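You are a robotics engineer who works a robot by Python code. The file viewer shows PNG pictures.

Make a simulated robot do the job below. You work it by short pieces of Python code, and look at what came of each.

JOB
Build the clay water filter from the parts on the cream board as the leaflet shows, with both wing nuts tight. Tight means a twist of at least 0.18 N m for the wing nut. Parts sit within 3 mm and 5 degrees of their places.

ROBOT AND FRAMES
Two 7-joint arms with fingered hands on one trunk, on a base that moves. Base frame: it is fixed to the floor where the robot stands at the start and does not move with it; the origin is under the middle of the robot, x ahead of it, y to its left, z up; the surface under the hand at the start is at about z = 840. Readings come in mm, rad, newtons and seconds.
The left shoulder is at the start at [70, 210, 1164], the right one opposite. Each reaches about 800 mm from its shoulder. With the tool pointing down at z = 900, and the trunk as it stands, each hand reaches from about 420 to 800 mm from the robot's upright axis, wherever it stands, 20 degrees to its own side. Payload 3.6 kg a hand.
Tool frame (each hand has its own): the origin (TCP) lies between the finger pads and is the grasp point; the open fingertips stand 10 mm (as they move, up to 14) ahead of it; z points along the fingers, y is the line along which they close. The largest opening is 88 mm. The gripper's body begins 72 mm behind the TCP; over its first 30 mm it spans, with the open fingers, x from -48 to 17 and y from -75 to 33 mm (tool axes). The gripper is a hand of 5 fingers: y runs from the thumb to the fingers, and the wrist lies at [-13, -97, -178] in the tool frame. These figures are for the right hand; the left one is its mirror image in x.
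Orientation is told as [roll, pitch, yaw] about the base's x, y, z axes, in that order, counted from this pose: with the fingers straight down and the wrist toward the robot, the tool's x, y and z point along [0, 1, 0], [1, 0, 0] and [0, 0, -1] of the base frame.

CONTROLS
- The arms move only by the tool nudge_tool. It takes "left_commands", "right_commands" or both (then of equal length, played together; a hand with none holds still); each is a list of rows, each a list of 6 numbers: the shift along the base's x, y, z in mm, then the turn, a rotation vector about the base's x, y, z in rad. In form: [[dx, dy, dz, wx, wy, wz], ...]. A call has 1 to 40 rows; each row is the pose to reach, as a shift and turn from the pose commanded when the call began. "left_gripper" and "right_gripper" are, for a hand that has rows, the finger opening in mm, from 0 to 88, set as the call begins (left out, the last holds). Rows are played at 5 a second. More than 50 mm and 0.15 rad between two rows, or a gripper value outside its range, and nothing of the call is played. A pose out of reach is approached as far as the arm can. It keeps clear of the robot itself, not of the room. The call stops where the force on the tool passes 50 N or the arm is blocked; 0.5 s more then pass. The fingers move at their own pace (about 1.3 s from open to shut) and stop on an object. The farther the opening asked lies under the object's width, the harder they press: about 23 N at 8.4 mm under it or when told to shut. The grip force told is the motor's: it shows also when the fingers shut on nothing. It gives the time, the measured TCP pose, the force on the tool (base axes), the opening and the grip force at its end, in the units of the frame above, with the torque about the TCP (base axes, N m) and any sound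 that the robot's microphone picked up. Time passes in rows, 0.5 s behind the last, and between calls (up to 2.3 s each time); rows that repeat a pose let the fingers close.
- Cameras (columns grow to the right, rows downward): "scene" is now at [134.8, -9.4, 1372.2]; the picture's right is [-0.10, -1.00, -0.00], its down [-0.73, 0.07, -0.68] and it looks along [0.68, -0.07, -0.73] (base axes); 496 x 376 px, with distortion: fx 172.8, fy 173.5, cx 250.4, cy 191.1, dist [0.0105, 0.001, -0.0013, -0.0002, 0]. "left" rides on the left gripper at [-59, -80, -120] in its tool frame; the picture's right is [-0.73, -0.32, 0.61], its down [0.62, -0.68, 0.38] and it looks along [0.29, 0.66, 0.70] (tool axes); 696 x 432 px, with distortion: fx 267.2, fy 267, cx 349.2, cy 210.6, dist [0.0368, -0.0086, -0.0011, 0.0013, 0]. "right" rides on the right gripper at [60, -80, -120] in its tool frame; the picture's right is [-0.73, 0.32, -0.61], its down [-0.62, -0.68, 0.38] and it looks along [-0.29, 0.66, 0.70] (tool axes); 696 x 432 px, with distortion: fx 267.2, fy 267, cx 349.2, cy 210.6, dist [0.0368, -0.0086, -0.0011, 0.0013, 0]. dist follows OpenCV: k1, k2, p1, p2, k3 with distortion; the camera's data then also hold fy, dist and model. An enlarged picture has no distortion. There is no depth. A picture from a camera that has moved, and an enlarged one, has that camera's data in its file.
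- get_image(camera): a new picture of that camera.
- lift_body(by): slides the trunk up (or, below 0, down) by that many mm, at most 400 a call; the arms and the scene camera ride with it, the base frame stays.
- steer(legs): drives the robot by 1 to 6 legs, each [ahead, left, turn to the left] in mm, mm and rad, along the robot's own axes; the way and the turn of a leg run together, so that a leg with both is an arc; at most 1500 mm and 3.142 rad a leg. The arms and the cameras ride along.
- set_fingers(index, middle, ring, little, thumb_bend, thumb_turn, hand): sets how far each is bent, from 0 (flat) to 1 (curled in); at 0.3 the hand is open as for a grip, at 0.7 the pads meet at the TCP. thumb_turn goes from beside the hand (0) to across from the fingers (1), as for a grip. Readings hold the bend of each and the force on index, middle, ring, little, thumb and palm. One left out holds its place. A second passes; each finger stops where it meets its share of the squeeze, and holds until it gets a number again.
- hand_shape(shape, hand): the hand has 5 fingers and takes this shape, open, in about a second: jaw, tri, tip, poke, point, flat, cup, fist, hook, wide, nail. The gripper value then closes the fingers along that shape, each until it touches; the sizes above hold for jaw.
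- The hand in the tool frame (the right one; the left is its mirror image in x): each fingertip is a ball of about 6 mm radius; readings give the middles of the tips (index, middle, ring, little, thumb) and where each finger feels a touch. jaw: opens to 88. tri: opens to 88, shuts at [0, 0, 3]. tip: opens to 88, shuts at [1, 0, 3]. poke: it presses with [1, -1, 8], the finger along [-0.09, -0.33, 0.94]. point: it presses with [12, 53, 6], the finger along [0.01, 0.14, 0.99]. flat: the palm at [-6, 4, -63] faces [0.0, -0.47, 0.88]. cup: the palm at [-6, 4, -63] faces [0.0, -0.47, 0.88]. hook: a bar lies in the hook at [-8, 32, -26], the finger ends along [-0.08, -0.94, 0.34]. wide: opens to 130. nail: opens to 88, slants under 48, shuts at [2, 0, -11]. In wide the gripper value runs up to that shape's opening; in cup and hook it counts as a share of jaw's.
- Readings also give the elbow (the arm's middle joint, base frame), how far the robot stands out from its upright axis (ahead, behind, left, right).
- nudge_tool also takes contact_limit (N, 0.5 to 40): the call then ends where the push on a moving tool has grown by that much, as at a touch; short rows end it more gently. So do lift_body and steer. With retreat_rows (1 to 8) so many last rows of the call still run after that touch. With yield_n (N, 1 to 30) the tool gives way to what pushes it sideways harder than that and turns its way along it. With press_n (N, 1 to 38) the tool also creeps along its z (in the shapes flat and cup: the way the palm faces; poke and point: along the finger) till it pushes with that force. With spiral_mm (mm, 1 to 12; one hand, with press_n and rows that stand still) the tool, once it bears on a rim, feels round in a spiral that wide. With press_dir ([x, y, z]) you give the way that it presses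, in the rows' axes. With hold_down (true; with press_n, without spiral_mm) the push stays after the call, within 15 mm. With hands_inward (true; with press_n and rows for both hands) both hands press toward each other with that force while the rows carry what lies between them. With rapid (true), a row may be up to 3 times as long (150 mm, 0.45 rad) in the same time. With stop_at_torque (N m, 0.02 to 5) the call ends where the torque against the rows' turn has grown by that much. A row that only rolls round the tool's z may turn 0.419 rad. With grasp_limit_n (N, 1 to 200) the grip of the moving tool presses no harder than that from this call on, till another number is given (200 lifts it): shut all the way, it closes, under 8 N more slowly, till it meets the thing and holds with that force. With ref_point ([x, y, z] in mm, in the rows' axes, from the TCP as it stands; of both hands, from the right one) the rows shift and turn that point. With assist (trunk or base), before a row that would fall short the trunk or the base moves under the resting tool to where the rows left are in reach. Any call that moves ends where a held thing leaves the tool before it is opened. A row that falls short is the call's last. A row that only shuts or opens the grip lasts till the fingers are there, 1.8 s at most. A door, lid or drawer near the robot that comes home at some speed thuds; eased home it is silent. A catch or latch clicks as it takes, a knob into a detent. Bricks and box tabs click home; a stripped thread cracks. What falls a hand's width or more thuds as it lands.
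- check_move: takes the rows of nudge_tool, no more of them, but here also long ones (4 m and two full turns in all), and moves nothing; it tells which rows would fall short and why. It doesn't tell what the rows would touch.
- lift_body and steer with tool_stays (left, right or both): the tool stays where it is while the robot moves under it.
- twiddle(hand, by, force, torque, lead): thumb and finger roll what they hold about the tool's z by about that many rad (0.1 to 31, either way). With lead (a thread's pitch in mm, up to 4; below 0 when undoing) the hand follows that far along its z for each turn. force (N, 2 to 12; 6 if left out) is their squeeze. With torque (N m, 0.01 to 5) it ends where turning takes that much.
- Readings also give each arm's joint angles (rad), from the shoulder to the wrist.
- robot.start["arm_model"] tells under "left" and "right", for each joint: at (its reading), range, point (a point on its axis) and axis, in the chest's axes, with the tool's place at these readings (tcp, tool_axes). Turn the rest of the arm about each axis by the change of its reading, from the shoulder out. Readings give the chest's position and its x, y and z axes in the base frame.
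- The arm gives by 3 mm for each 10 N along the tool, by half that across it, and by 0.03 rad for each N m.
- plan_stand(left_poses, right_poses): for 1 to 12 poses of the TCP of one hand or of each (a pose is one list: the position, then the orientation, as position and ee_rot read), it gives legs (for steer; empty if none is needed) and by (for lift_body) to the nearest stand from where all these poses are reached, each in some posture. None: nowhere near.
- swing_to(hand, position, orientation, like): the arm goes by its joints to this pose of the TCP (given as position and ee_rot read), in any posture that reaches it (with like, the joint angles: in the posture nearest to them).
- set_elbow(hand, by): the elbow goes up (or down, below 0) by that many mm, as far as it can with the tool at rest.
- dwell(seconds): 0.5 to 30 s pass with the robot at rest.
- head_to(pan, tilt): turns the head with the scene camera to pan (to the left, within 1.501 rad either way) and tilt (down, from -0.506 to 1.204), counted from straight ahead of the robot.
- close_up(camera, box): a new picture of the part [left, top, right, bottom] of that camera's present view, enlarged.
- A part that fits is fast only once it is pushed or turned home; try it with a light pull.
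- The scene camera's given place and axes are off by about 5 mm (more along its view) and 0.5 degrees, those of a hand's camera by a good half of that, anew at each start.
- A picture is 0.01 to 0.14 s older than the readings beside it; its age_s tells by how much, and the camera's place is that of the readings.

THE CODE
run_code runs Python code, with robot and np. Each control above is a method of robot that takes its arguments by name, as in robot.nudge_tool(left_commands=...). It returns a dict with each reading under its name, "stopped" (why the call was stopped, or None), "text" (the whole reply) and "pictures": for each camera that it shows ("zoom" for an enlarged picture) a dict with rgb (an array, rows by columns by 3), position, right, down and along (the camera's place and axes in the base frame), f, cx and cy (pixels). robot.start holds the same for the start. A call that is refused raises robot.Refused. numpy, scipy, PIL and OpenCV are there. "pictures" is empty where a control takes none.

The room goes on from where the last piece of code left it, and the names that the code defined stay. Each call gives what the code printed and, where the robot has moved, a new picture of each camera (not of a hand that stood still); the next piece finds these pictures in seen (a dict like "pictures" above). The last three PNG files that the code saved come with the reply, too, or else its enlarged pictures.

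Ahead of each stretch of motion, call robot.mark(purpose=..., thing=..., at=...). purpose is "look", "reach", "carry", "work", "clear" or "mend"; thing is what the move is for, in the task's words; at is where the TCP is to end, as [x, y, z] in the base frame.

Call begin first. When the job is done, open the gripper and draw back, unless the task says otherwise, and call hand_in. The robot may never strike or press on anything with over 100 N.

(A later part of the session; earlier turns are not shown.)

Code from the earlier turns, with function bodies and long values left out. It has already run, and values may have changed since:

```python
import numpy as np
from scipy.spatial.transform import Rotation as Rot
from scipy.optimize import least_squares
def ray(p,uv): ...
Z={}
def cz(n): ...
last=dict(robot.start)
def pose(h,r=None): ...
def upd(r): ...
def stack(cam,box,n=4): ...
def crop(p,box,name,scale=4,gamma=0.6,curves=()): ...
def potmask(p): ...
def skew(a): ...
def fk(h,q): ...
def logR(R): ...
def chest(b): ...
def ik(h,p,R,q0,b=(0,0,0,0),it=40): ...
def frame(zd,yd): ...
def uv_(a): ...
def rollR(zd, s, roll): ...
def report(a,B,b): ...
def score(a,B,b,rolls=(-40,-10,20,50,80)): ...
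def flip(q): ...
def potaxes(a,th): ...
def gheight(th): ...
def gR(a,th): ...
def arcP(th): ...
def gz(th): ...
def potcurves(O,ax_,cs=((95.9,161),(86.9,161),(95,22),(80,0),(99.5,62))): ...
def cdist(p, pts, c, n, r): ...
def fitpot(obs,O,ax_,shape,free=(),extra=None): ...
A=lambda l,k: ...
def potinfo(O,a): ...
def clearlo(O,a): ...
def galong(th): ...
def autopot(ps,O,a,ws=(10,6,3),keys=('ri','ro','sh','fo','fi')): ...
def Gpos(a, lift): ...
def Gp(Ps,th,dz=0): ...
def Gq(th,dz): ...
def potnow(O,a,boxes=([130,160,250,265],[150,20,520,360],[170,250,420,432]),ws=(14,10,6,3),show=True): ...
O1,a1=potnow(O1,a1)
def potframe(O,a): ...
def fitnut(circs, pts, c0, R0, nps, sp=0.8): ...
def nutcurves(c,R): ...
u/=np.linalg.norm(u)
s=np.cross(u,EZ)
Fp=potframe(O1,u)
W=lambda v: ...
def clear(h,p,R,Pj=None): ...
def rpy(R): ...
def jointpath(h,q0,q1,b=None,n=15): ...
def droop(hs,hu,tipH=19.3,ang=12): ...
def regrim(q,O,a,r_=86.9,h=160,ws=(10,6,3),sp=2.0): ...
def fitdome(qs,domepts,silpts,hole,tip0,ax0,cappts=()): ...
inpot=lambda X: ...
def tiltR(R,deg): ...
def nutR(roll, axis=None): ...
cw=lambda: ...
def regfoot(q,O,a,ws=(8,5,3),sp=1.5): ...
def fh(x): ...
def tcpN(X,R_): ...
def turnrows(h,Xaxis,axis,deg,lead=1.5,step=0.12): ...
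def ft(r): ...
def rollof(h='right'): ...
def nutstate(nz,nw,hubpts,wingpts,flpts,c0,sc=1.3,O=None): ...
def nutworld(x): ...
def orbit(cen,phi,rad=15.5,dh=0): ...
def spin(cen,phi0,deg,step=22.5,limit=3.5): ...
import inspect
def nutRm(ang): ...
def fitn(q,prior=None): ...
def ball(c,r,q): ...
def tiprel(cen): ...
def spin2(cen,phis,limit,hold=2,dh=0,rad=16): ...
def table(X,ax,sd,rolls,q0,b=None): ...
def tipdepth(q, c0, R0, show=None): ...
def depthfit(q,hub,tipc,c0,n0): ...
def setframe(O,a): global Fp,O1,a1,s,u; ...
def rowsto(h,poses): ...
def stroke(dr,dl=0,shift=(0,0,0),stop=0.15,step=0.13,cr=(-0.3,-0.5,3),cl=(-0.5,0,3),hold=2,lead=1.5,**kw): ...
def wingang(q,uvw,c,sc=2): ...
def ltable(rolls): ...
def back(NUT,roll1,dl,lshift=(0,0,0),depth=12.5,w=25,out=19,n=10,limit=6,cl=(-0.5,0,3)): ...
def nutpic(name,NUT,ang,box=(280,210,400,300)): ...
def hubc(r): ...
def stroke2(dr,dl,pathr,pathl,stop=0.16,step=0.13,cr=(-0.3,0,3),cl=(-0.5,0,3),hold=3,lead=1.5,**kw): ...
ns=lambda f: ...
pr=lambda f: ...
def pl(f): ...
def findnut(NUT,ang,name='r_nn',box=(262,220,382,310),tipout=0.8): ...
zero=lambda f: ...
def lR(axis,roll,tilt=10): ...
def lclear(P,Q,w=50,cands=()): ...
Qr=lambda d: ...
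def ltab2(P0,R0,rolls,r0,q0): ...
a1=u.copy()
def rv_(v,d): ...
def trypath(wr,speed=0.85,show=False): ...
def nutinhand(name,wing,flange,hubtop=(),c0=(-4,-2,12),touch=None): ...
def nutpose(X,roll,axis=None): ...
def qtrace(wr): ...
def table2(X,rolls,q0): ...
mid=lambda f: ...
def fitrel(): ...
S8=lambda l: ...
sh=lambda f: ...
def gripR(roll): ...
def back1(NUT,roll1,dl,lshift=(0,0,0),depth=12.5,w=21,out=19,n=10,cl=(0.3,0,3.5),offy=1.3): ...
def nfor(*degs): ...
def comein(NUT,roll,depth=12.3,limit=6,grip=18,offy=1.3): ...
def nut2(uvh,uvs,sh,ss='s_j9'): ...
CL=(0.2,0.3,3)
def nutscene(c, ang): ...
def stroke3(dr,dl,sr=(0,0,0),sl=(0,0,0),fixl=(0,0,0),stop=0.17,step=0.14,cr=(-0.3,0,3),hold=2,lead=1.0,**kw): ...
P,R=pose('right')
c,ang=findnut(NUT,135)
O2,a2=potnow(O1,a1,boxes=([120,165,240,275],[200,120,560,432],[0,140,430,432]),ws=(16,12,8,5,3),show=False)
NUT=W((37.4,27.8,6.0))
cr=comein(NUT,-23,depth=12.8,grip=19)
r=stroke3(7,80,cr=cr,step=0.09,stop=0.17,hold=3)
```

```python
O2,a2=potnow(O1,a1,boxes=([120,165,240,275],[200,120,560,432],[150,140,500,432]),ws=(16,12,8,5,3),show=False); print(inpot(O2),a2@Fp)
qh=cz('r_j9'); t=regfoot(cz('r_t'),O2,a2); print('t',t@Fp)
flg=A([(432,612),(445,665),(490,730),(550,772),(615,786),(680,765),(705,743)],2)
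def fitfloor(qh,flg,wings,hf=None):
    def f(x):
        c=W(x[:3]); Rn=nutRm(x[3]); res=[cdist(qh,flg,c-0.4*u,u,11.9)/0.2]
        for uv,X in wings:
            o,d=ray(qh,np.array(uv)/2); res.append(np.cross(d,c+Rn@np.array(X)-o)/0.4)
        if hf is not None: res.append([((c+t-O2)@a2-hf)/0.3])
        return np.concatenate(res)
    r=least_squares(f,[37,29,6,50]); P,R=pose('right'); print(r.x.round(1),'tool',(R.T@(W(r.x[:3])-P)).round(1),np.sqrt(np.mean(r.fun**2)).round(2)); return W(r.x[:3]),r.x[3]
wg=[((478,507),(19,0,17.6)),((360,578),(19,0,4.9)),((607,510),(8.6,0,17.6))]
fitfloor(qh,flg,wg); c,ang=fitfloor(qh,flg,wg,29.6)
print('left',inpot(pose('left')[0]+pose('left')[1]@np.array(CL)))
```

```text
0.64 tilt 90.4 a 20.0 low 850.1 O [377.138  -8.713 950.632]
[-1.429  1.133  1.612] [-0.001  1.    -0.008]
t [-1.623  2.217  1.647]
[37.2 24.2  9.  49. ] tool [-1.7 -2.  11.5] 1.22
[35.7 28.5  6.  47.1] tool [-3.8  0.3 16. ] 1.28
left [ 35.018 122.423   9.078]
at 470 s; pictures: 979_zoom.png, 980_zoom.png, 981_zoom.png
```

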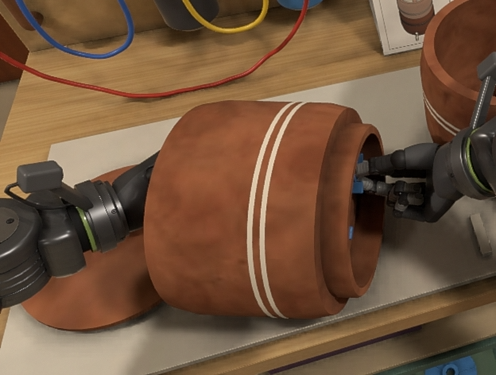

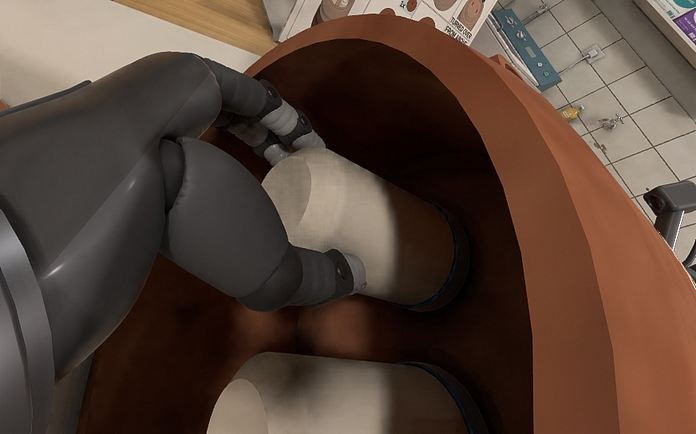

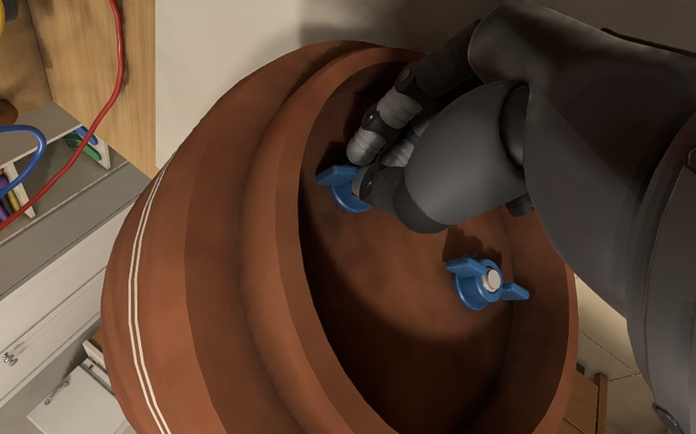

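```python
_src=inspect.getsource(back1).replace("offy=1.3):","offy=1.3,**kw):").replace("right_gripper=w))","right_gripper=w,**kw))"); exec(_src)
NUT=W((36.0,28.7,6.2)); print(np.round(clear('right',NUT-12.5*u,gripR(-31))))
r=back1(NUT,-31,76,lshift=(0.5,-0.3,0),n=nfor(76,rollof()+31),cl=CL,w=22,stop_at_torque=0.2); print(r['left_gripper_width'])
c,ang=findnut(NUT,150); X=nutscene(c,ang)
```

```text
[20.  6. 34.]
right pos [409.8, -23.3, 954.9] rpy [ 91.9 -31.  -23.5] F [-0.3, 0.6, 0.2] M [-0.04, -0.01, -0.04] w 24.0 g 0.1 ff [0.0, 0.0, 0.0, 0.0, 0.0, 0.2]
left F(s,u,up) [-0.2  1.5 -1.3] M [-0.11  0.    0.02]  right F(s,u,up) [-0.5  0.5  0.2] M [-0.03 -0.02 -0.04]  
rolls -31.0 89.7 475.1 left at [ 36.071 121.317   7.581]
38.0
nut [33.335 31.333  6.621] delta [-2.7  2.6  0.4] wings 158.0 score -13.0
scene: along ray -2.5 score 0.26 -> [31.861 29.313  6.619]
at 475 s; pictures: scene, right, left, a.png, b.png
```

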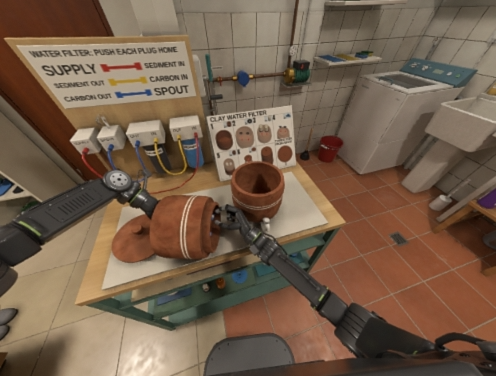

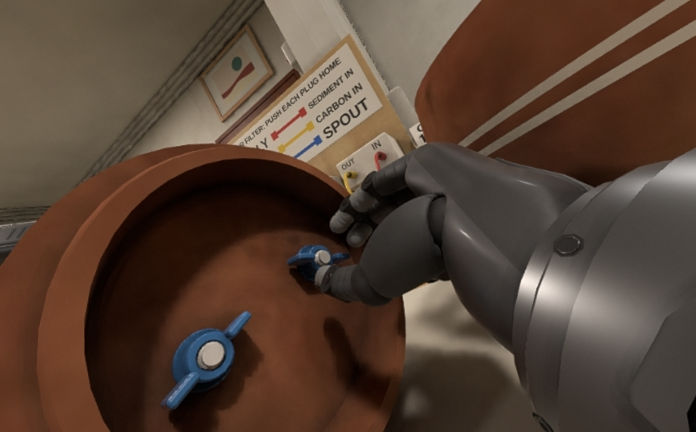

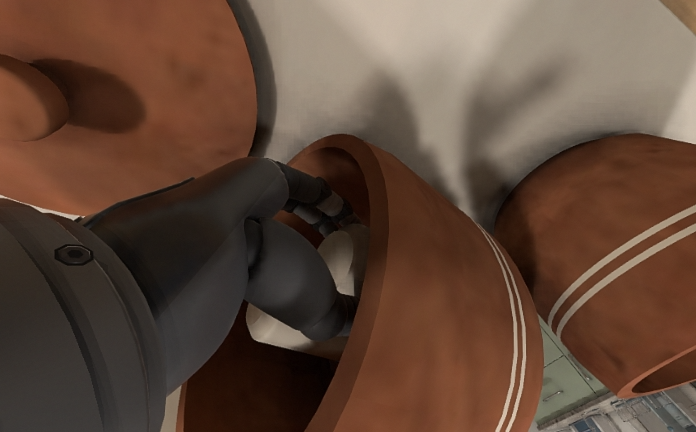

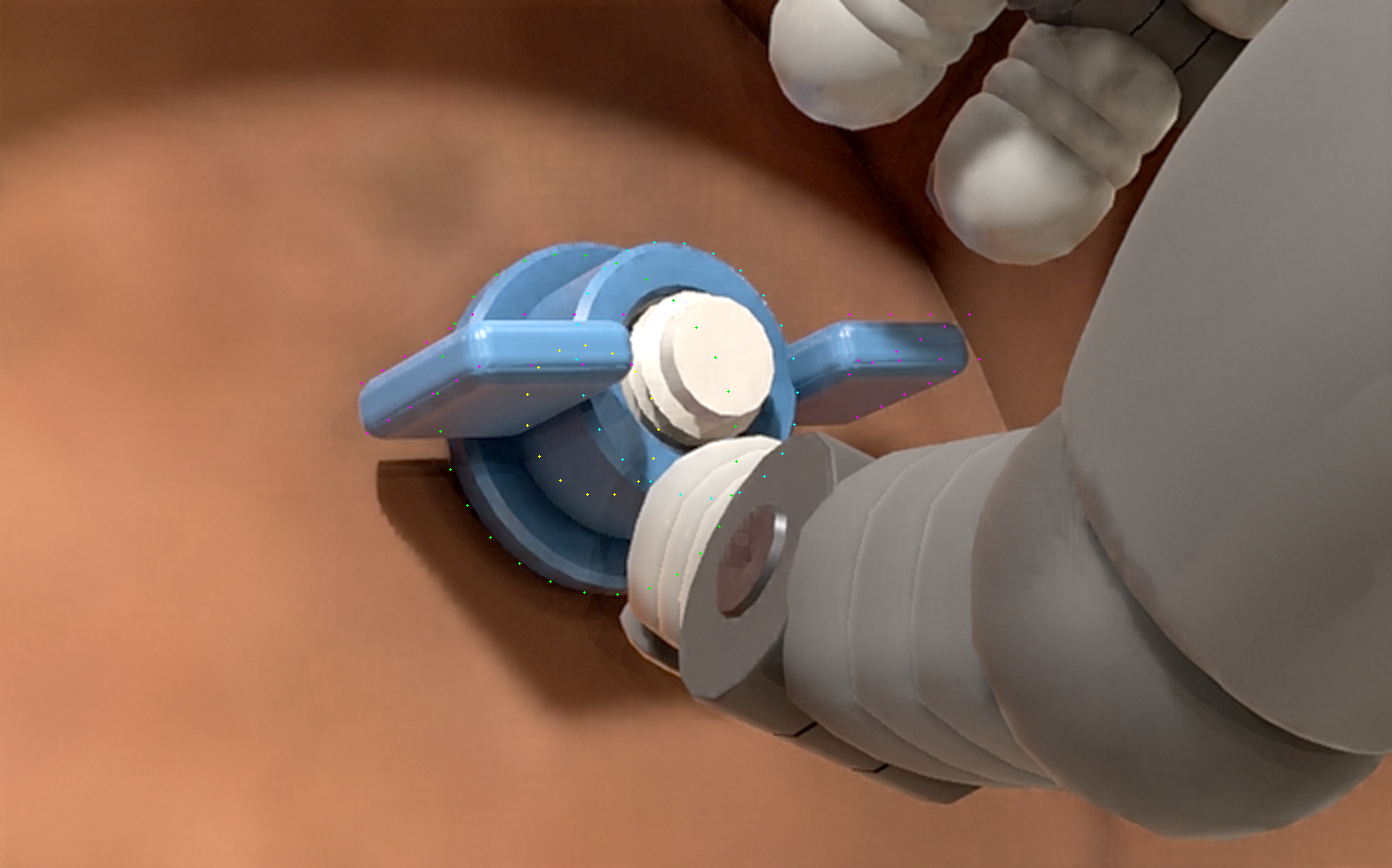

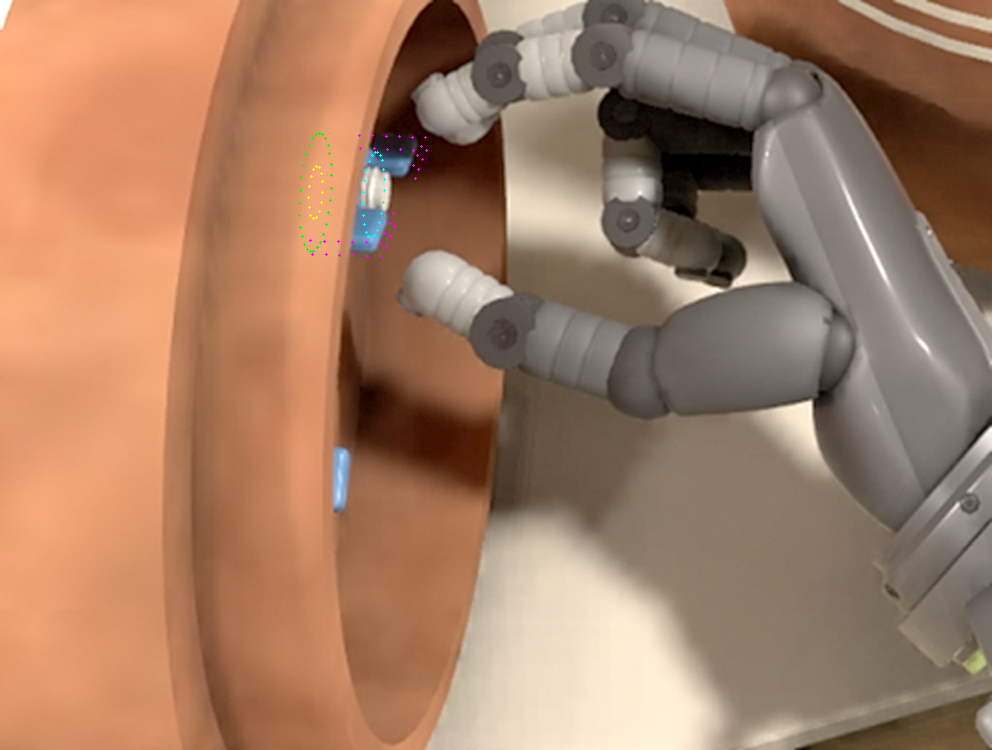

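```python
NUT=W((32.4,30.2,6.6))
O2,a2=potnow(O1-2*s,a1,boxes=([120,165,240,275],[200,120,560,432],[0,140,430,432]),ws=(16,12,8,5,3),show=False); print(inpot(O2),a2@Fp)
Pl,Rl=pose('left'); Cg=Pl+Rl@np.array(CL); print(((Cg-NUT)/np.linalg.norm(Cg-NUT))@Fp)
ltab2(Pl,Rl,[90,98],rollof('left'),last['left_joint angles'])
```

```text
0.4 tilt 90.5 a 19.2 low 850.0 O [375.043  -8.528 950.605]
[-3.46   0.587  1.585] [-0.015  1.    -0.008]
[0.04  0.999 0.011]
90 0.0 0.25 5 [12, 37, 921] knuckle rad 47.0 165.0 [ 1.49  0.87 -1.94  1.29  2.47 -1.17  1.39]
98 0.0 0.13 5 [9, 35, 920] knuckle rad 43.0 165.0 [ 1.53  0.79 -2.04  1.18  2.57 -1.28  1.42]
at 475 s; pictures: 991_zoom.png, 992_zoom.png, 993_zoom.png
```

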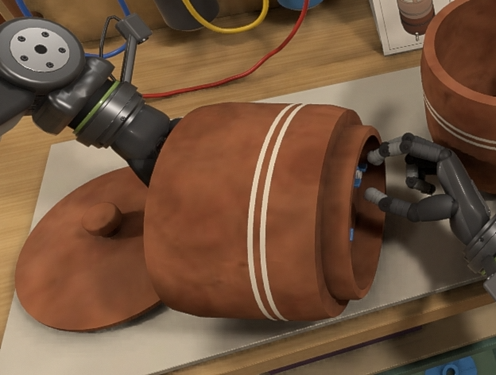

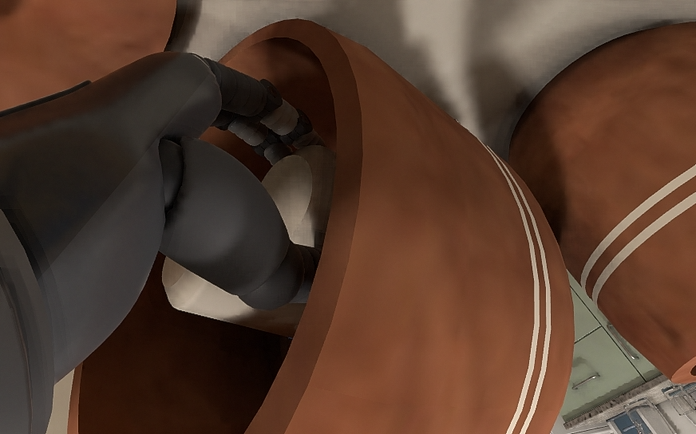

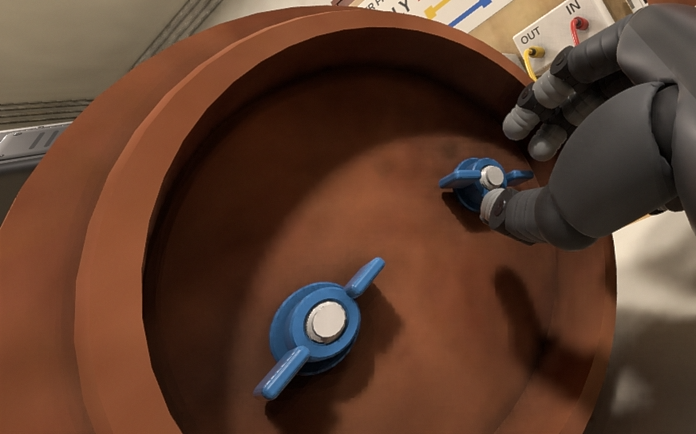

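```python
Q=rv_(u,7); r=upd(robot.nudge_tool(left_commands=[list(Cg+rv_(u,7*f)@(Pl-Cg)-Pl-2.0*s*f)+list(u*np.radians(7*f)) for f in (0.5,1)]))
cr=comein(NUT+gripR(-30)@np.array([0.8,0,0]),-30,depth=12.2,grip=19)
r=stroke3(103,0,cr=cr,step=0.08,stop=0.17,hold=3,lead=0.5)
Z['r_j9']=stack('right',(280,200,400,290),3); crop(cz('r_j9'),(0,0,696,434),'a.png',scale=2,gamma=0.6)
```

```text
right pos [413.8, -3.1, 954.7] rpy [ 91.7 -30.4 -23.5] F [-1.5, -0.1, 1.1] M [-0.04, -0.06, -0.04] w 10.4 g 19.1 ff [7.2, 10.2, 0.0, 0.0, 15.5, 0.0]
  | right_touch: [[5.0, 7.1, 3.8], [-6.8, 7.8, 3.8], -, -, [0.4, -7.1, 1.5]]
left F(s,u,up) [ 0.4  1.6 -1.2] M [-0.14 -0.01  0.02]  right F(s,u,up) [-1.4 -0.6  1.1] M [-0.02 -0.07 -0.04]  
hub in tool [-1.4  1.2]
left pos [454.3, 94.0, 957.8] rpy [ 42.5  77.9 105.7] F [1.6, 1.1, -2.5] M [-0.19, 0.12, 0.04] w 38.5 g 23.2 ff [11.0, 13.0, 0.1, 0.1, 20.9, 0.0]
right pos [415.2, -2.5, 957.0] rpy [ 80.   72.4 -30.5] F [-0.1, -0.3, 3.5] M [-0.05, -0.03, 0.03] w 9.7 g 19.0 ff [8.3, 13.4, 0.0, 0.0, 17.0, 0.0]
  | left_touch: [[-6.4, 23.6, 3.5], [7.3, 26.2, 2.9], -, -, [-0.3, -25.0, 2.5]] / right_touch: [[5.6, 5.9, 2.4], [-6.0, 7.4, 7.0], -, -, [0.1, -8.2, 1.8]]
left F(s,u,up) [ 1.1  1.6 -2.5] M [-0.22  0.05  0.04]  right F(s,u,up) [ 0.  -0.3  3.5] M [-0.04 -0.05  0.03]  
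rolls 72.7 97.2 [32.185 20.038  7.98 ] [ 35.771 124.097   8.78 ]
at 485 s; pictures: scene, right, left, a.png
```

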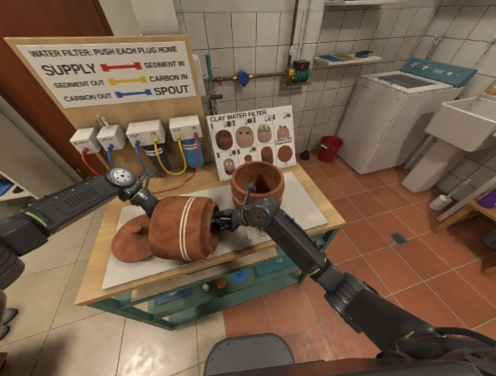

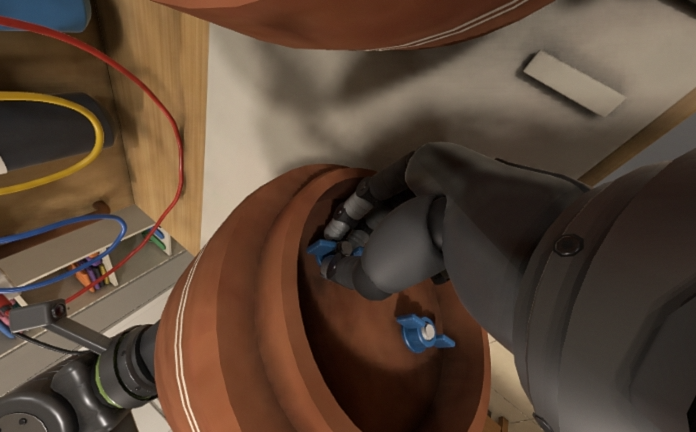

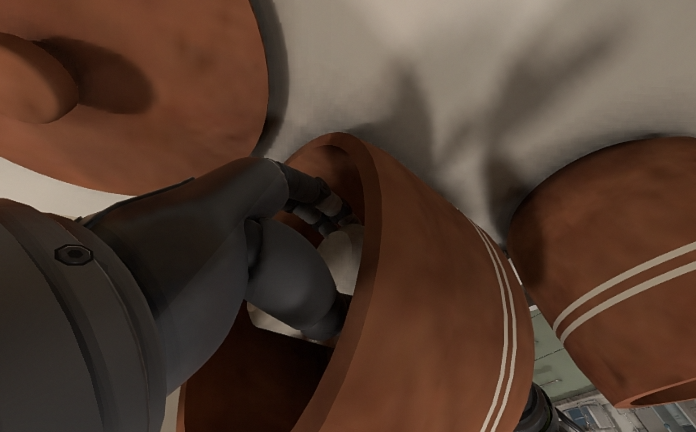

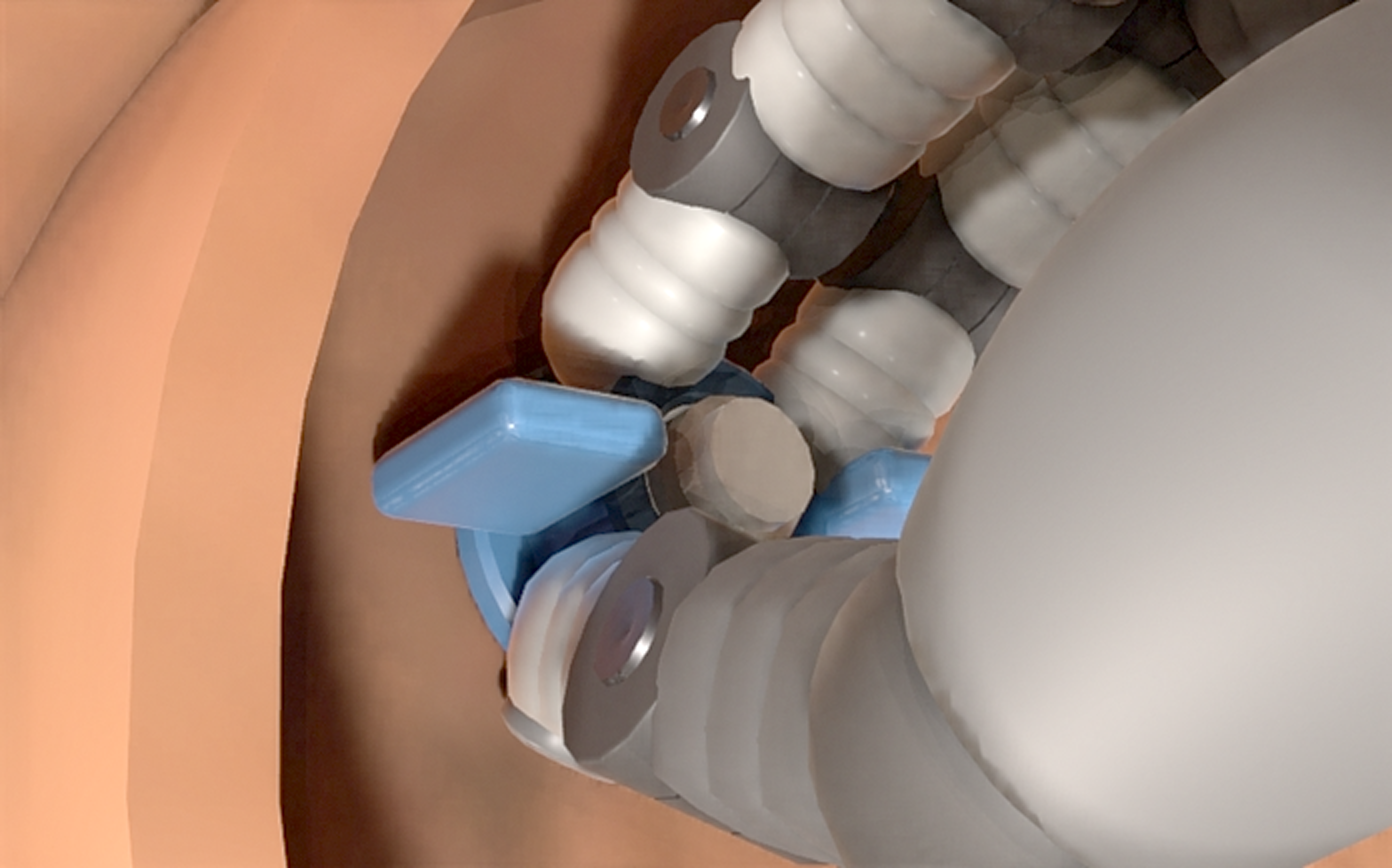

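```python
setframe(O2,Rot.from_rotvec([0,0,np.radians(-0.8)]).apply(a2))
r=stroke3(3,86,sr=(0,0,0.7),sl=(0,0,-0.8),fixl=(1.0,0,0),cr=(-0.8,0.5,3),step=0.09,stop=0.2,hold=3,lead=0.5)
Z['r_j9']=stack('right',(280,200,400,290),3); crop(cz('r_j9'),(0,0,696,434),'a.png',scale=2,gamma=0.6)
```

```text
STOPPED: stopped in row 6 (left hand): the torque grew by the amount asked; the commanded pose is now the measured one
left pos [454.6, 94.7, 957.7] rpy [-56.7  71.9   8.4] F [0.1, -0.6, 0.6] M [0.02, 0.22, 0.03] w 38.4 g 22.8 ff [9.3, 12.3, 0.1, 0.0, 22.9, 0.0]
right pos [415.6, -2.9, 958.6] rpy [ 79.8  72.8 -30.5] F [-0.1, 0.4, 2.8] M [-0.08, -0.06, -0.04] w 10.4 g 18.3 ff [6.8, 11.4, 0.1, 0.0, 15.6, 0.1]
  | left_touch: [[-5.5, 24.1, 2.6], [7.6, 25.5, 3.2], -, -, [-1.1, -25.2, 3.2]] / right_touch: [[4.9, 5.0, 2.1], [-8.2, 8.3, 6.6], -, -, [1.3, -7.1, 1.9]]
left F(s,u,up) [ 0.3 -0.5  0.6] M [-0.06  0.21  0.03]  right F(s,u,up) [-0.2  0.3  2.8] M [-0.05 -0.08 -0.04]  
rolls 73.1 74.0 [36.184 19.164  7.995] [ 39.439 124.217   7.095]
at 487 s; pictures: scene, left, a.png
```

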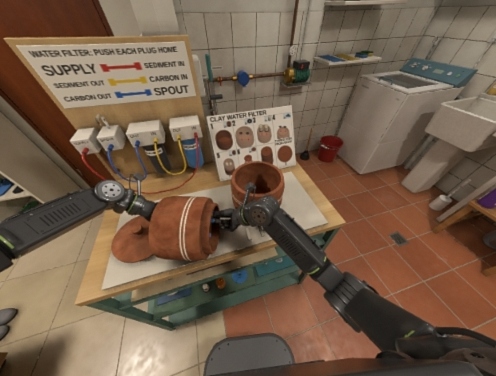

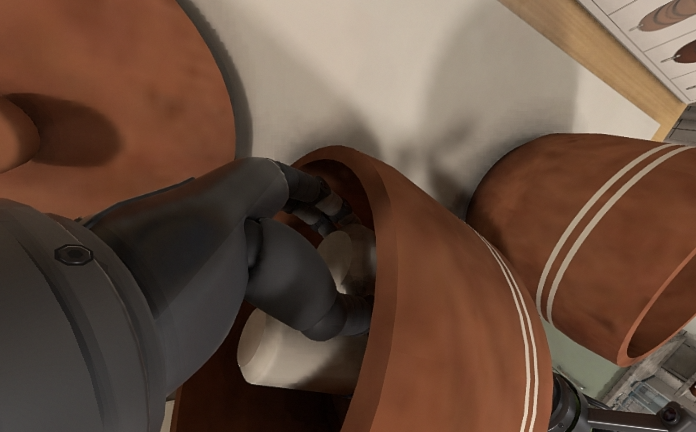

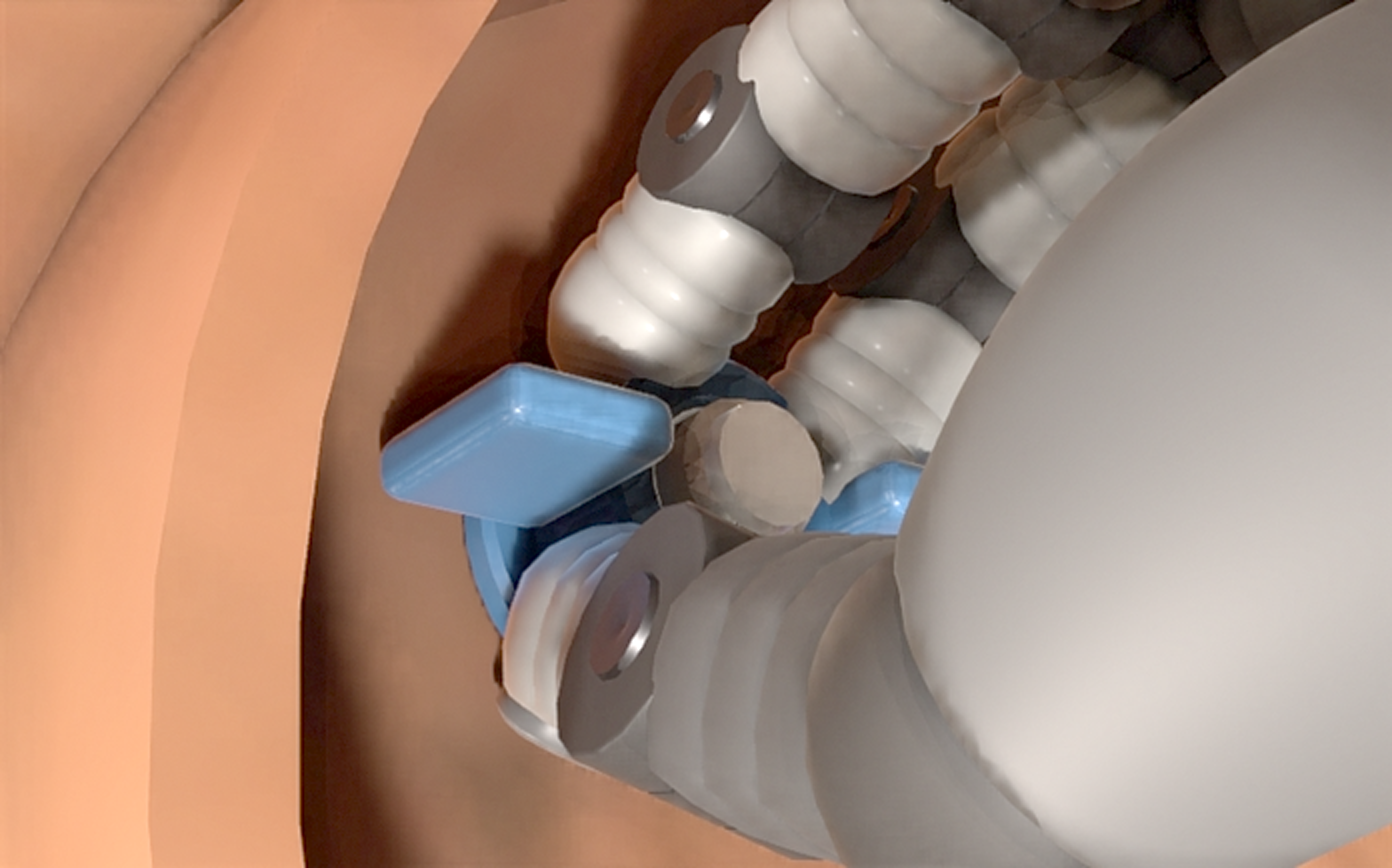

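```python
import inspect
for k in last:
    if k!='text': print(k,last[k])
print(last['text'])
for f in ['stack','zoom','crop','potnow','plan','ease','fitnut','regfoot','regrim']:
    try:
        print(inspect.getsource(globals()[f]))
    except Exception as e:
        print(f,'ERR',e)
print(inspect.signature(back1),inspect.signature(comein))
import PIL.Image as I
for n,c in (('a','scene'),('b','right'),('c','left')):
    p=robot.get_image(camera=c)['pictures'][c]
    I.fromarray(p['rgb']).resize((p['rgb'].shape[1]*2,p['rgb'].shape[0]*2),I.LANCZOS).save(n+'.png')
```

```text
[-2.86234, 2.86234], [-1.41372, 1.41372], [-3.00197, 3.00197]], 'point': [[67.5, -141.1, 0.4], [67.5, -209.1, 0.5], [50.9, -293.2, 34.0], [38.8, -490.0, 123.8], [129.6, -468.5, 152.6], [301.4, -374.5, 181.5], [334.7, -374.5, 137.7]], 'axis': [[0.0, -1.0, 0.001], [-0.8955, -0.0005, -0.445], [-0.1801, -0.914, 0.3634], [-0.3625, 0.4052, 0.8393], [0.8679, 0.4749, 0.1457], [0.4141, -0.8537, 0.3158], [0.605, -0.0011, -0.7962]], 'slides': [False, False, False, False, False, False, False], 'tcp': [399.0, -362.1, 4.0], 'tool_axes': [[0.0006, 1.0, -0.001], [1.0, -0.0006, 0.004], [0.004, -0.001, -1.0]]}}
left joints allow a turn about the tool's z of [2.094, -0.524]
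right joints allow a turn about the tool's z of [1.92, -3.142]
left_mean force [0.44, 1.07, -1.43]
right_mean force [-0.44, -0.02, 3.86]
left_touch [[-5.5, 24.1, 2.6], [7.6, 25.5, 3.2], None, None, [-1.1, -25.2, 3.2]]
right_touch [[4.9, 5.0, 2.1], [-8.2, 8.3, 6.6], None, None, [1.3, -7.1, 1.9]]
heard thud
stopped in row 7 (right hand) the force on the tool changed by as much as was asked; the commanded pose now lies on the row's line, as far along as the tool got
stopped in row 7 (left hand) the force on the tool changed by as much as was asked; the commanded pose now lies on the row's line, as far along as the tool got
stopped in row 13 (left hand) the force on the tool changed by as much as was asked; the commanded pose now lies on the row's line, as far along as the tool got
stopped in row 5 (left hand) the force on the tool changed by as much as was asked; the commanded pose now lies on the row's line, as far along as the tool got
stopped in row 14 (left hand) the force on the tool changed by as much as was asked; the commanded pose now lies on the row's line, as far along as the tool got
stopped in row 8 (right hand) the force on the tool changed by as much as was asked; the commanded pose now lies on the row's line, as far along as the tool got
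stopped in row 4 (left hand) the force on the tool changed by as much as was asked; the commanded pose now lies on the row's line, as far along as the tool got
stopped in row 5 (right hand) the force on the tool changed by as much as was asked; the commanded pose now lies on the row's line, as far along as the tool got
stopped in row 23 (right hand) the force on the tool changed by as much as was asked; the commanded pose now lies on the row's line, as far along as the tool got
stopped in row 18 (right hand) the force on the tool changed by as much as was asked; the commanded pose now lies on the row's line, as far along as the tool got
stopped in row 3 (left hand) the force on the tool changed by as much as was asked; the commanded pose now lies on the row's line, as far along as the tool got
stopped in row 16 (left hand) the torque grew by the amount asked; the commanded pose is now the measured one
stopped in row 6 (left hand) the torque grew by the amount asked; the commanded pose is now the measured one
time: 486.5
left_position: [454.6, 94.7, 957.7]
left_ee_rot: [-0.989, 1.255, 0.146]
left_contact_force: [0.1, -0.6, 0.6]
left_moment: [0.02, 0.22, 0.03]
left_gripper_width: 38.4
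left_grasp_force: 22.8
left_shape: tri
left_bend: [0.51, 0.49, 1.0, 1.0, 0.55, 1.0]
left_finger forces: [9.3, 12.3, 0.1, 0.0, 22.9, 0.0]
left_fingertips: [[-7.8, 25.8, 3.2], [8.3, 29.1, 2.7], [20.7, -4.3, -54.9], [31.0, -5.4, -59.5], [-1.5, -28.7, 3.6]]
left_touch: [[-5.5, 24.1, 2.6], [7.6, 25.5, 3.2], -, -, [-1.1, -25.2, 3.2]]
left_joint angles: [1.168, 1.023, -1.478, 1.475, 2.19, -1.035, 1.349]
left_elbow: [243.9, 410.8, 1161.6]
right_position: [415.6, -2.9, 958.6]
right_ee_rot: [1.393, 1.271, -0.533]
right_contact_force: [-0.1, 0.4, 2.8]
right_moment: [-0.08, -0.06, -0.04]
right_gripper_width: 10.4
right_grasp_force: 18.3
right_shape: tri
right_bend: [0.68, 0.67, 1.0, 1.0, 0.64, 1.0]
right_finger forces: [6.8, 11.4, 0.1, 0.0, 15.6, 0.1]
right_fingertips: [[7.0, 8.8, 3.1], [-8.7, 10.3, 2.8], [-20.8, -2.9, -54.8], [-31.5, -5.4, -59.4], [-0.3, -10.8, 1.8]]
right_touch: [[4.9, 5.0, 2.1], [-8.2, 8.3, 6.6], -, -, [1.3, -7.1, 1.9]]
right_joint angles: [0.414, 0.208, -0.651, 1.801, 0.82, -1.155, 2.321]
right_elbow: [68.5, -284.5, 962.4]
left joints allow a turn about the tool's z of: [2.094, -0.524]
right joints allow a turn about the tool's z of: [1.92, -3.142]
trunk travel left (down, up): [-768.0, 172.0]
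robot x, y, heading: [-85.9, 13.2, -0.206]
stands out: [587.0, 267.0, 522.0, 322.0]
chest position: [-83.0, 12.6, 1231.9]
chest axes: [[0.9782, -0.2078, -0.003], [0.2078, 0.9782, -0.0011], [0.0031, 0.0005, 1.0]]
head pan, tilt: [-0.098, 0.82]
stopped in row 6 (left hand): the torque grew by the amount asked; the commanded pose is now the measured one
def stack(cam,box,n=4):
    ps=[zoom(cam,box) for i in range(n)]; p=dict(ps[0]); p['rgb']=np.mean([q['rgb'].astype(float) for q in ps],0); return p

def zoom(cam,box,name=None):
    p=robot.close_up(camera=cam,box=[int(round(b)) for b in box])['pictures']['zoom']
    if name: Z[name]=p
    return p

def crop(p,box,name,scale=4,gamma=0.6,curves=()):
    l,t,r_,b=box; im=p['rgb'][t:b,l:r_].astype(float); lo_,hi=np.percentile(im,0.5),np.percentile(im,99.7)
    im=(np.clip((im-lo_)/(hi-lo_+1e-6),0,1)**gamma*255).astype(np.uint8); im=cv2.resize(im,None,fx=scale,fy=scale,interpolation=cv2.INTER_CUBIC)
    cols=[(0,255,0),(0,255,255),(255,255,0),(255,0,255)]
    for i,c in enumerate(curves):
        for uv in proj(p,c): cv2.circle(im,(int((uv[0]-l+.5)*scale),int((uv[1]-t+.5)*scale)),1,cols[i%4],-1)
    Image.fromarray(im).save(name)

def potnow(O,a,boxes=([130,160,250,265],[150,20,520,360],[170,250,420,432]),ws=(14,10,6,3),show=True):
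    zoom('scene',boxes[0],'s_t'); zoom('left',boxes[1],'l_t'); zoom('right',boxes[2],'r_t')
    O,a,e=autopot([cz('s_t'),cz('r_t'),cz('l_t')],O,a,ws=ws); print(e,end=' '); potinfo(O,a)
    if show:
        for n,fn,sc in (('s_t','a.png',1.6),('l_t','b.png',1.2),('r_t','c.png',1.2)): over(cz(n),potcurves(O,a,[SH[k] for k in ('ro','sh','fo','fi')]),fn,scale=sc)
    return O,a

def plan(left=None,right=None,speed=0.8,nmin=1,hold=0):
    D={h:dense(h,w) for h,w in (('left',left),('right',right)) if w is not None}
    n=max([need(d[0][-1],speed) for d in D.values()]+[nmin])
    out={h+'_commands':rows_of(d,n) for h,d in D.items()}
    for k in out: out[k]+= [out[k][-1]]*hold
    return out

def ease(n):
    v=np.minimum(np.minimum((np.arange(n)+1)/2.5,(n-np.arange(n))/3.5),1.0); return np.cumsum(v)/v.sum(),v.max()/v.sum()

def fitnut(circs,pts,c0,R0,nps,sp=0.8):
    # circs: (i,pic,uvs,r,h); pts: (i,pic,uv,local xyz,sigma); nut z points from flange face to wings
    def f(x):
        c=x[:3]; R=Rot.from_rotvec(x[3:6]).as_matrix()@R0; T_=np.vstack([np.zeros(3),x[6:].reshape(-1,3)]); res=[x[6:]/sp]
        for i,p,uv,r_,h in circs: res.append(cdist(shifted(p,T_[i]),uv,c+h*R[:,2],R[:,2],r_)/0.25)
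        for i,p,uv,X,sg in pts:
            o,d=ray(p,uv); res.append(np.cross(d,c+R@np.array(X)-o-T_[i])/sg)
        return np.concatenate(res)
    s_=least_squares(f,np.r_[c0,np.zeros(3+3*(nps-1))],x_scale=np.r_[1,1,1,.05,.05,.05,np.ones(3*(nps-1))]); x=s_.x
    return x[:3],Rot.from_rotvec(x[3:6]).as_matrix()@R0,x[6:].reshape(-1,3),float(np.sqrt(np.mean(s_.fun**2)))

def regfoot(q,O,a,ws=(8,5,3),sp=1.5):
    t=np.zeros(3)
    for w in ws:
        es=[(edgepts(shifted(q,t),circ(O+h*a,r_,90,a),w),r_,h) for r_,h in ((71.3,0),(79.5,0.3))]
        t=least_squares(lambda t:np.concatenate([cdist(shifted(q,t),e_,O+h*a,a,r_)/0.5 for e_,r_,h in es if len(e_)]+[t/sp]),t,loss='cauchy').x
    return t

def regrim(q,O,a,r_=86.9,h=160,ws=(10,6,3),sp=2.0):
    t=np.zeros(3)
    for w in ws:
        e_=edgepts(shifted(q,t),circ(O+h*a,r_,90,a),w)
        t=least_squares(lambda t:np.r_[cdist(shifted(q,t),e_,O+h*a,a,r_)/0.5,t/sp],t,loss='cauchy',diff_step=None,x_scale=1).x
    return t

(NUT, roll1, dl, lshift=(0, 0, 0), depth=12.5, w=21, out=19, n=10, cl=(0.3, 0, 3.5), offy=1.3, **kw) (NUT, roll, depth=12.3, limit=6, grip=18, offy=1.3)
at 487 s; pictures: a.png, b.png, c.png
```

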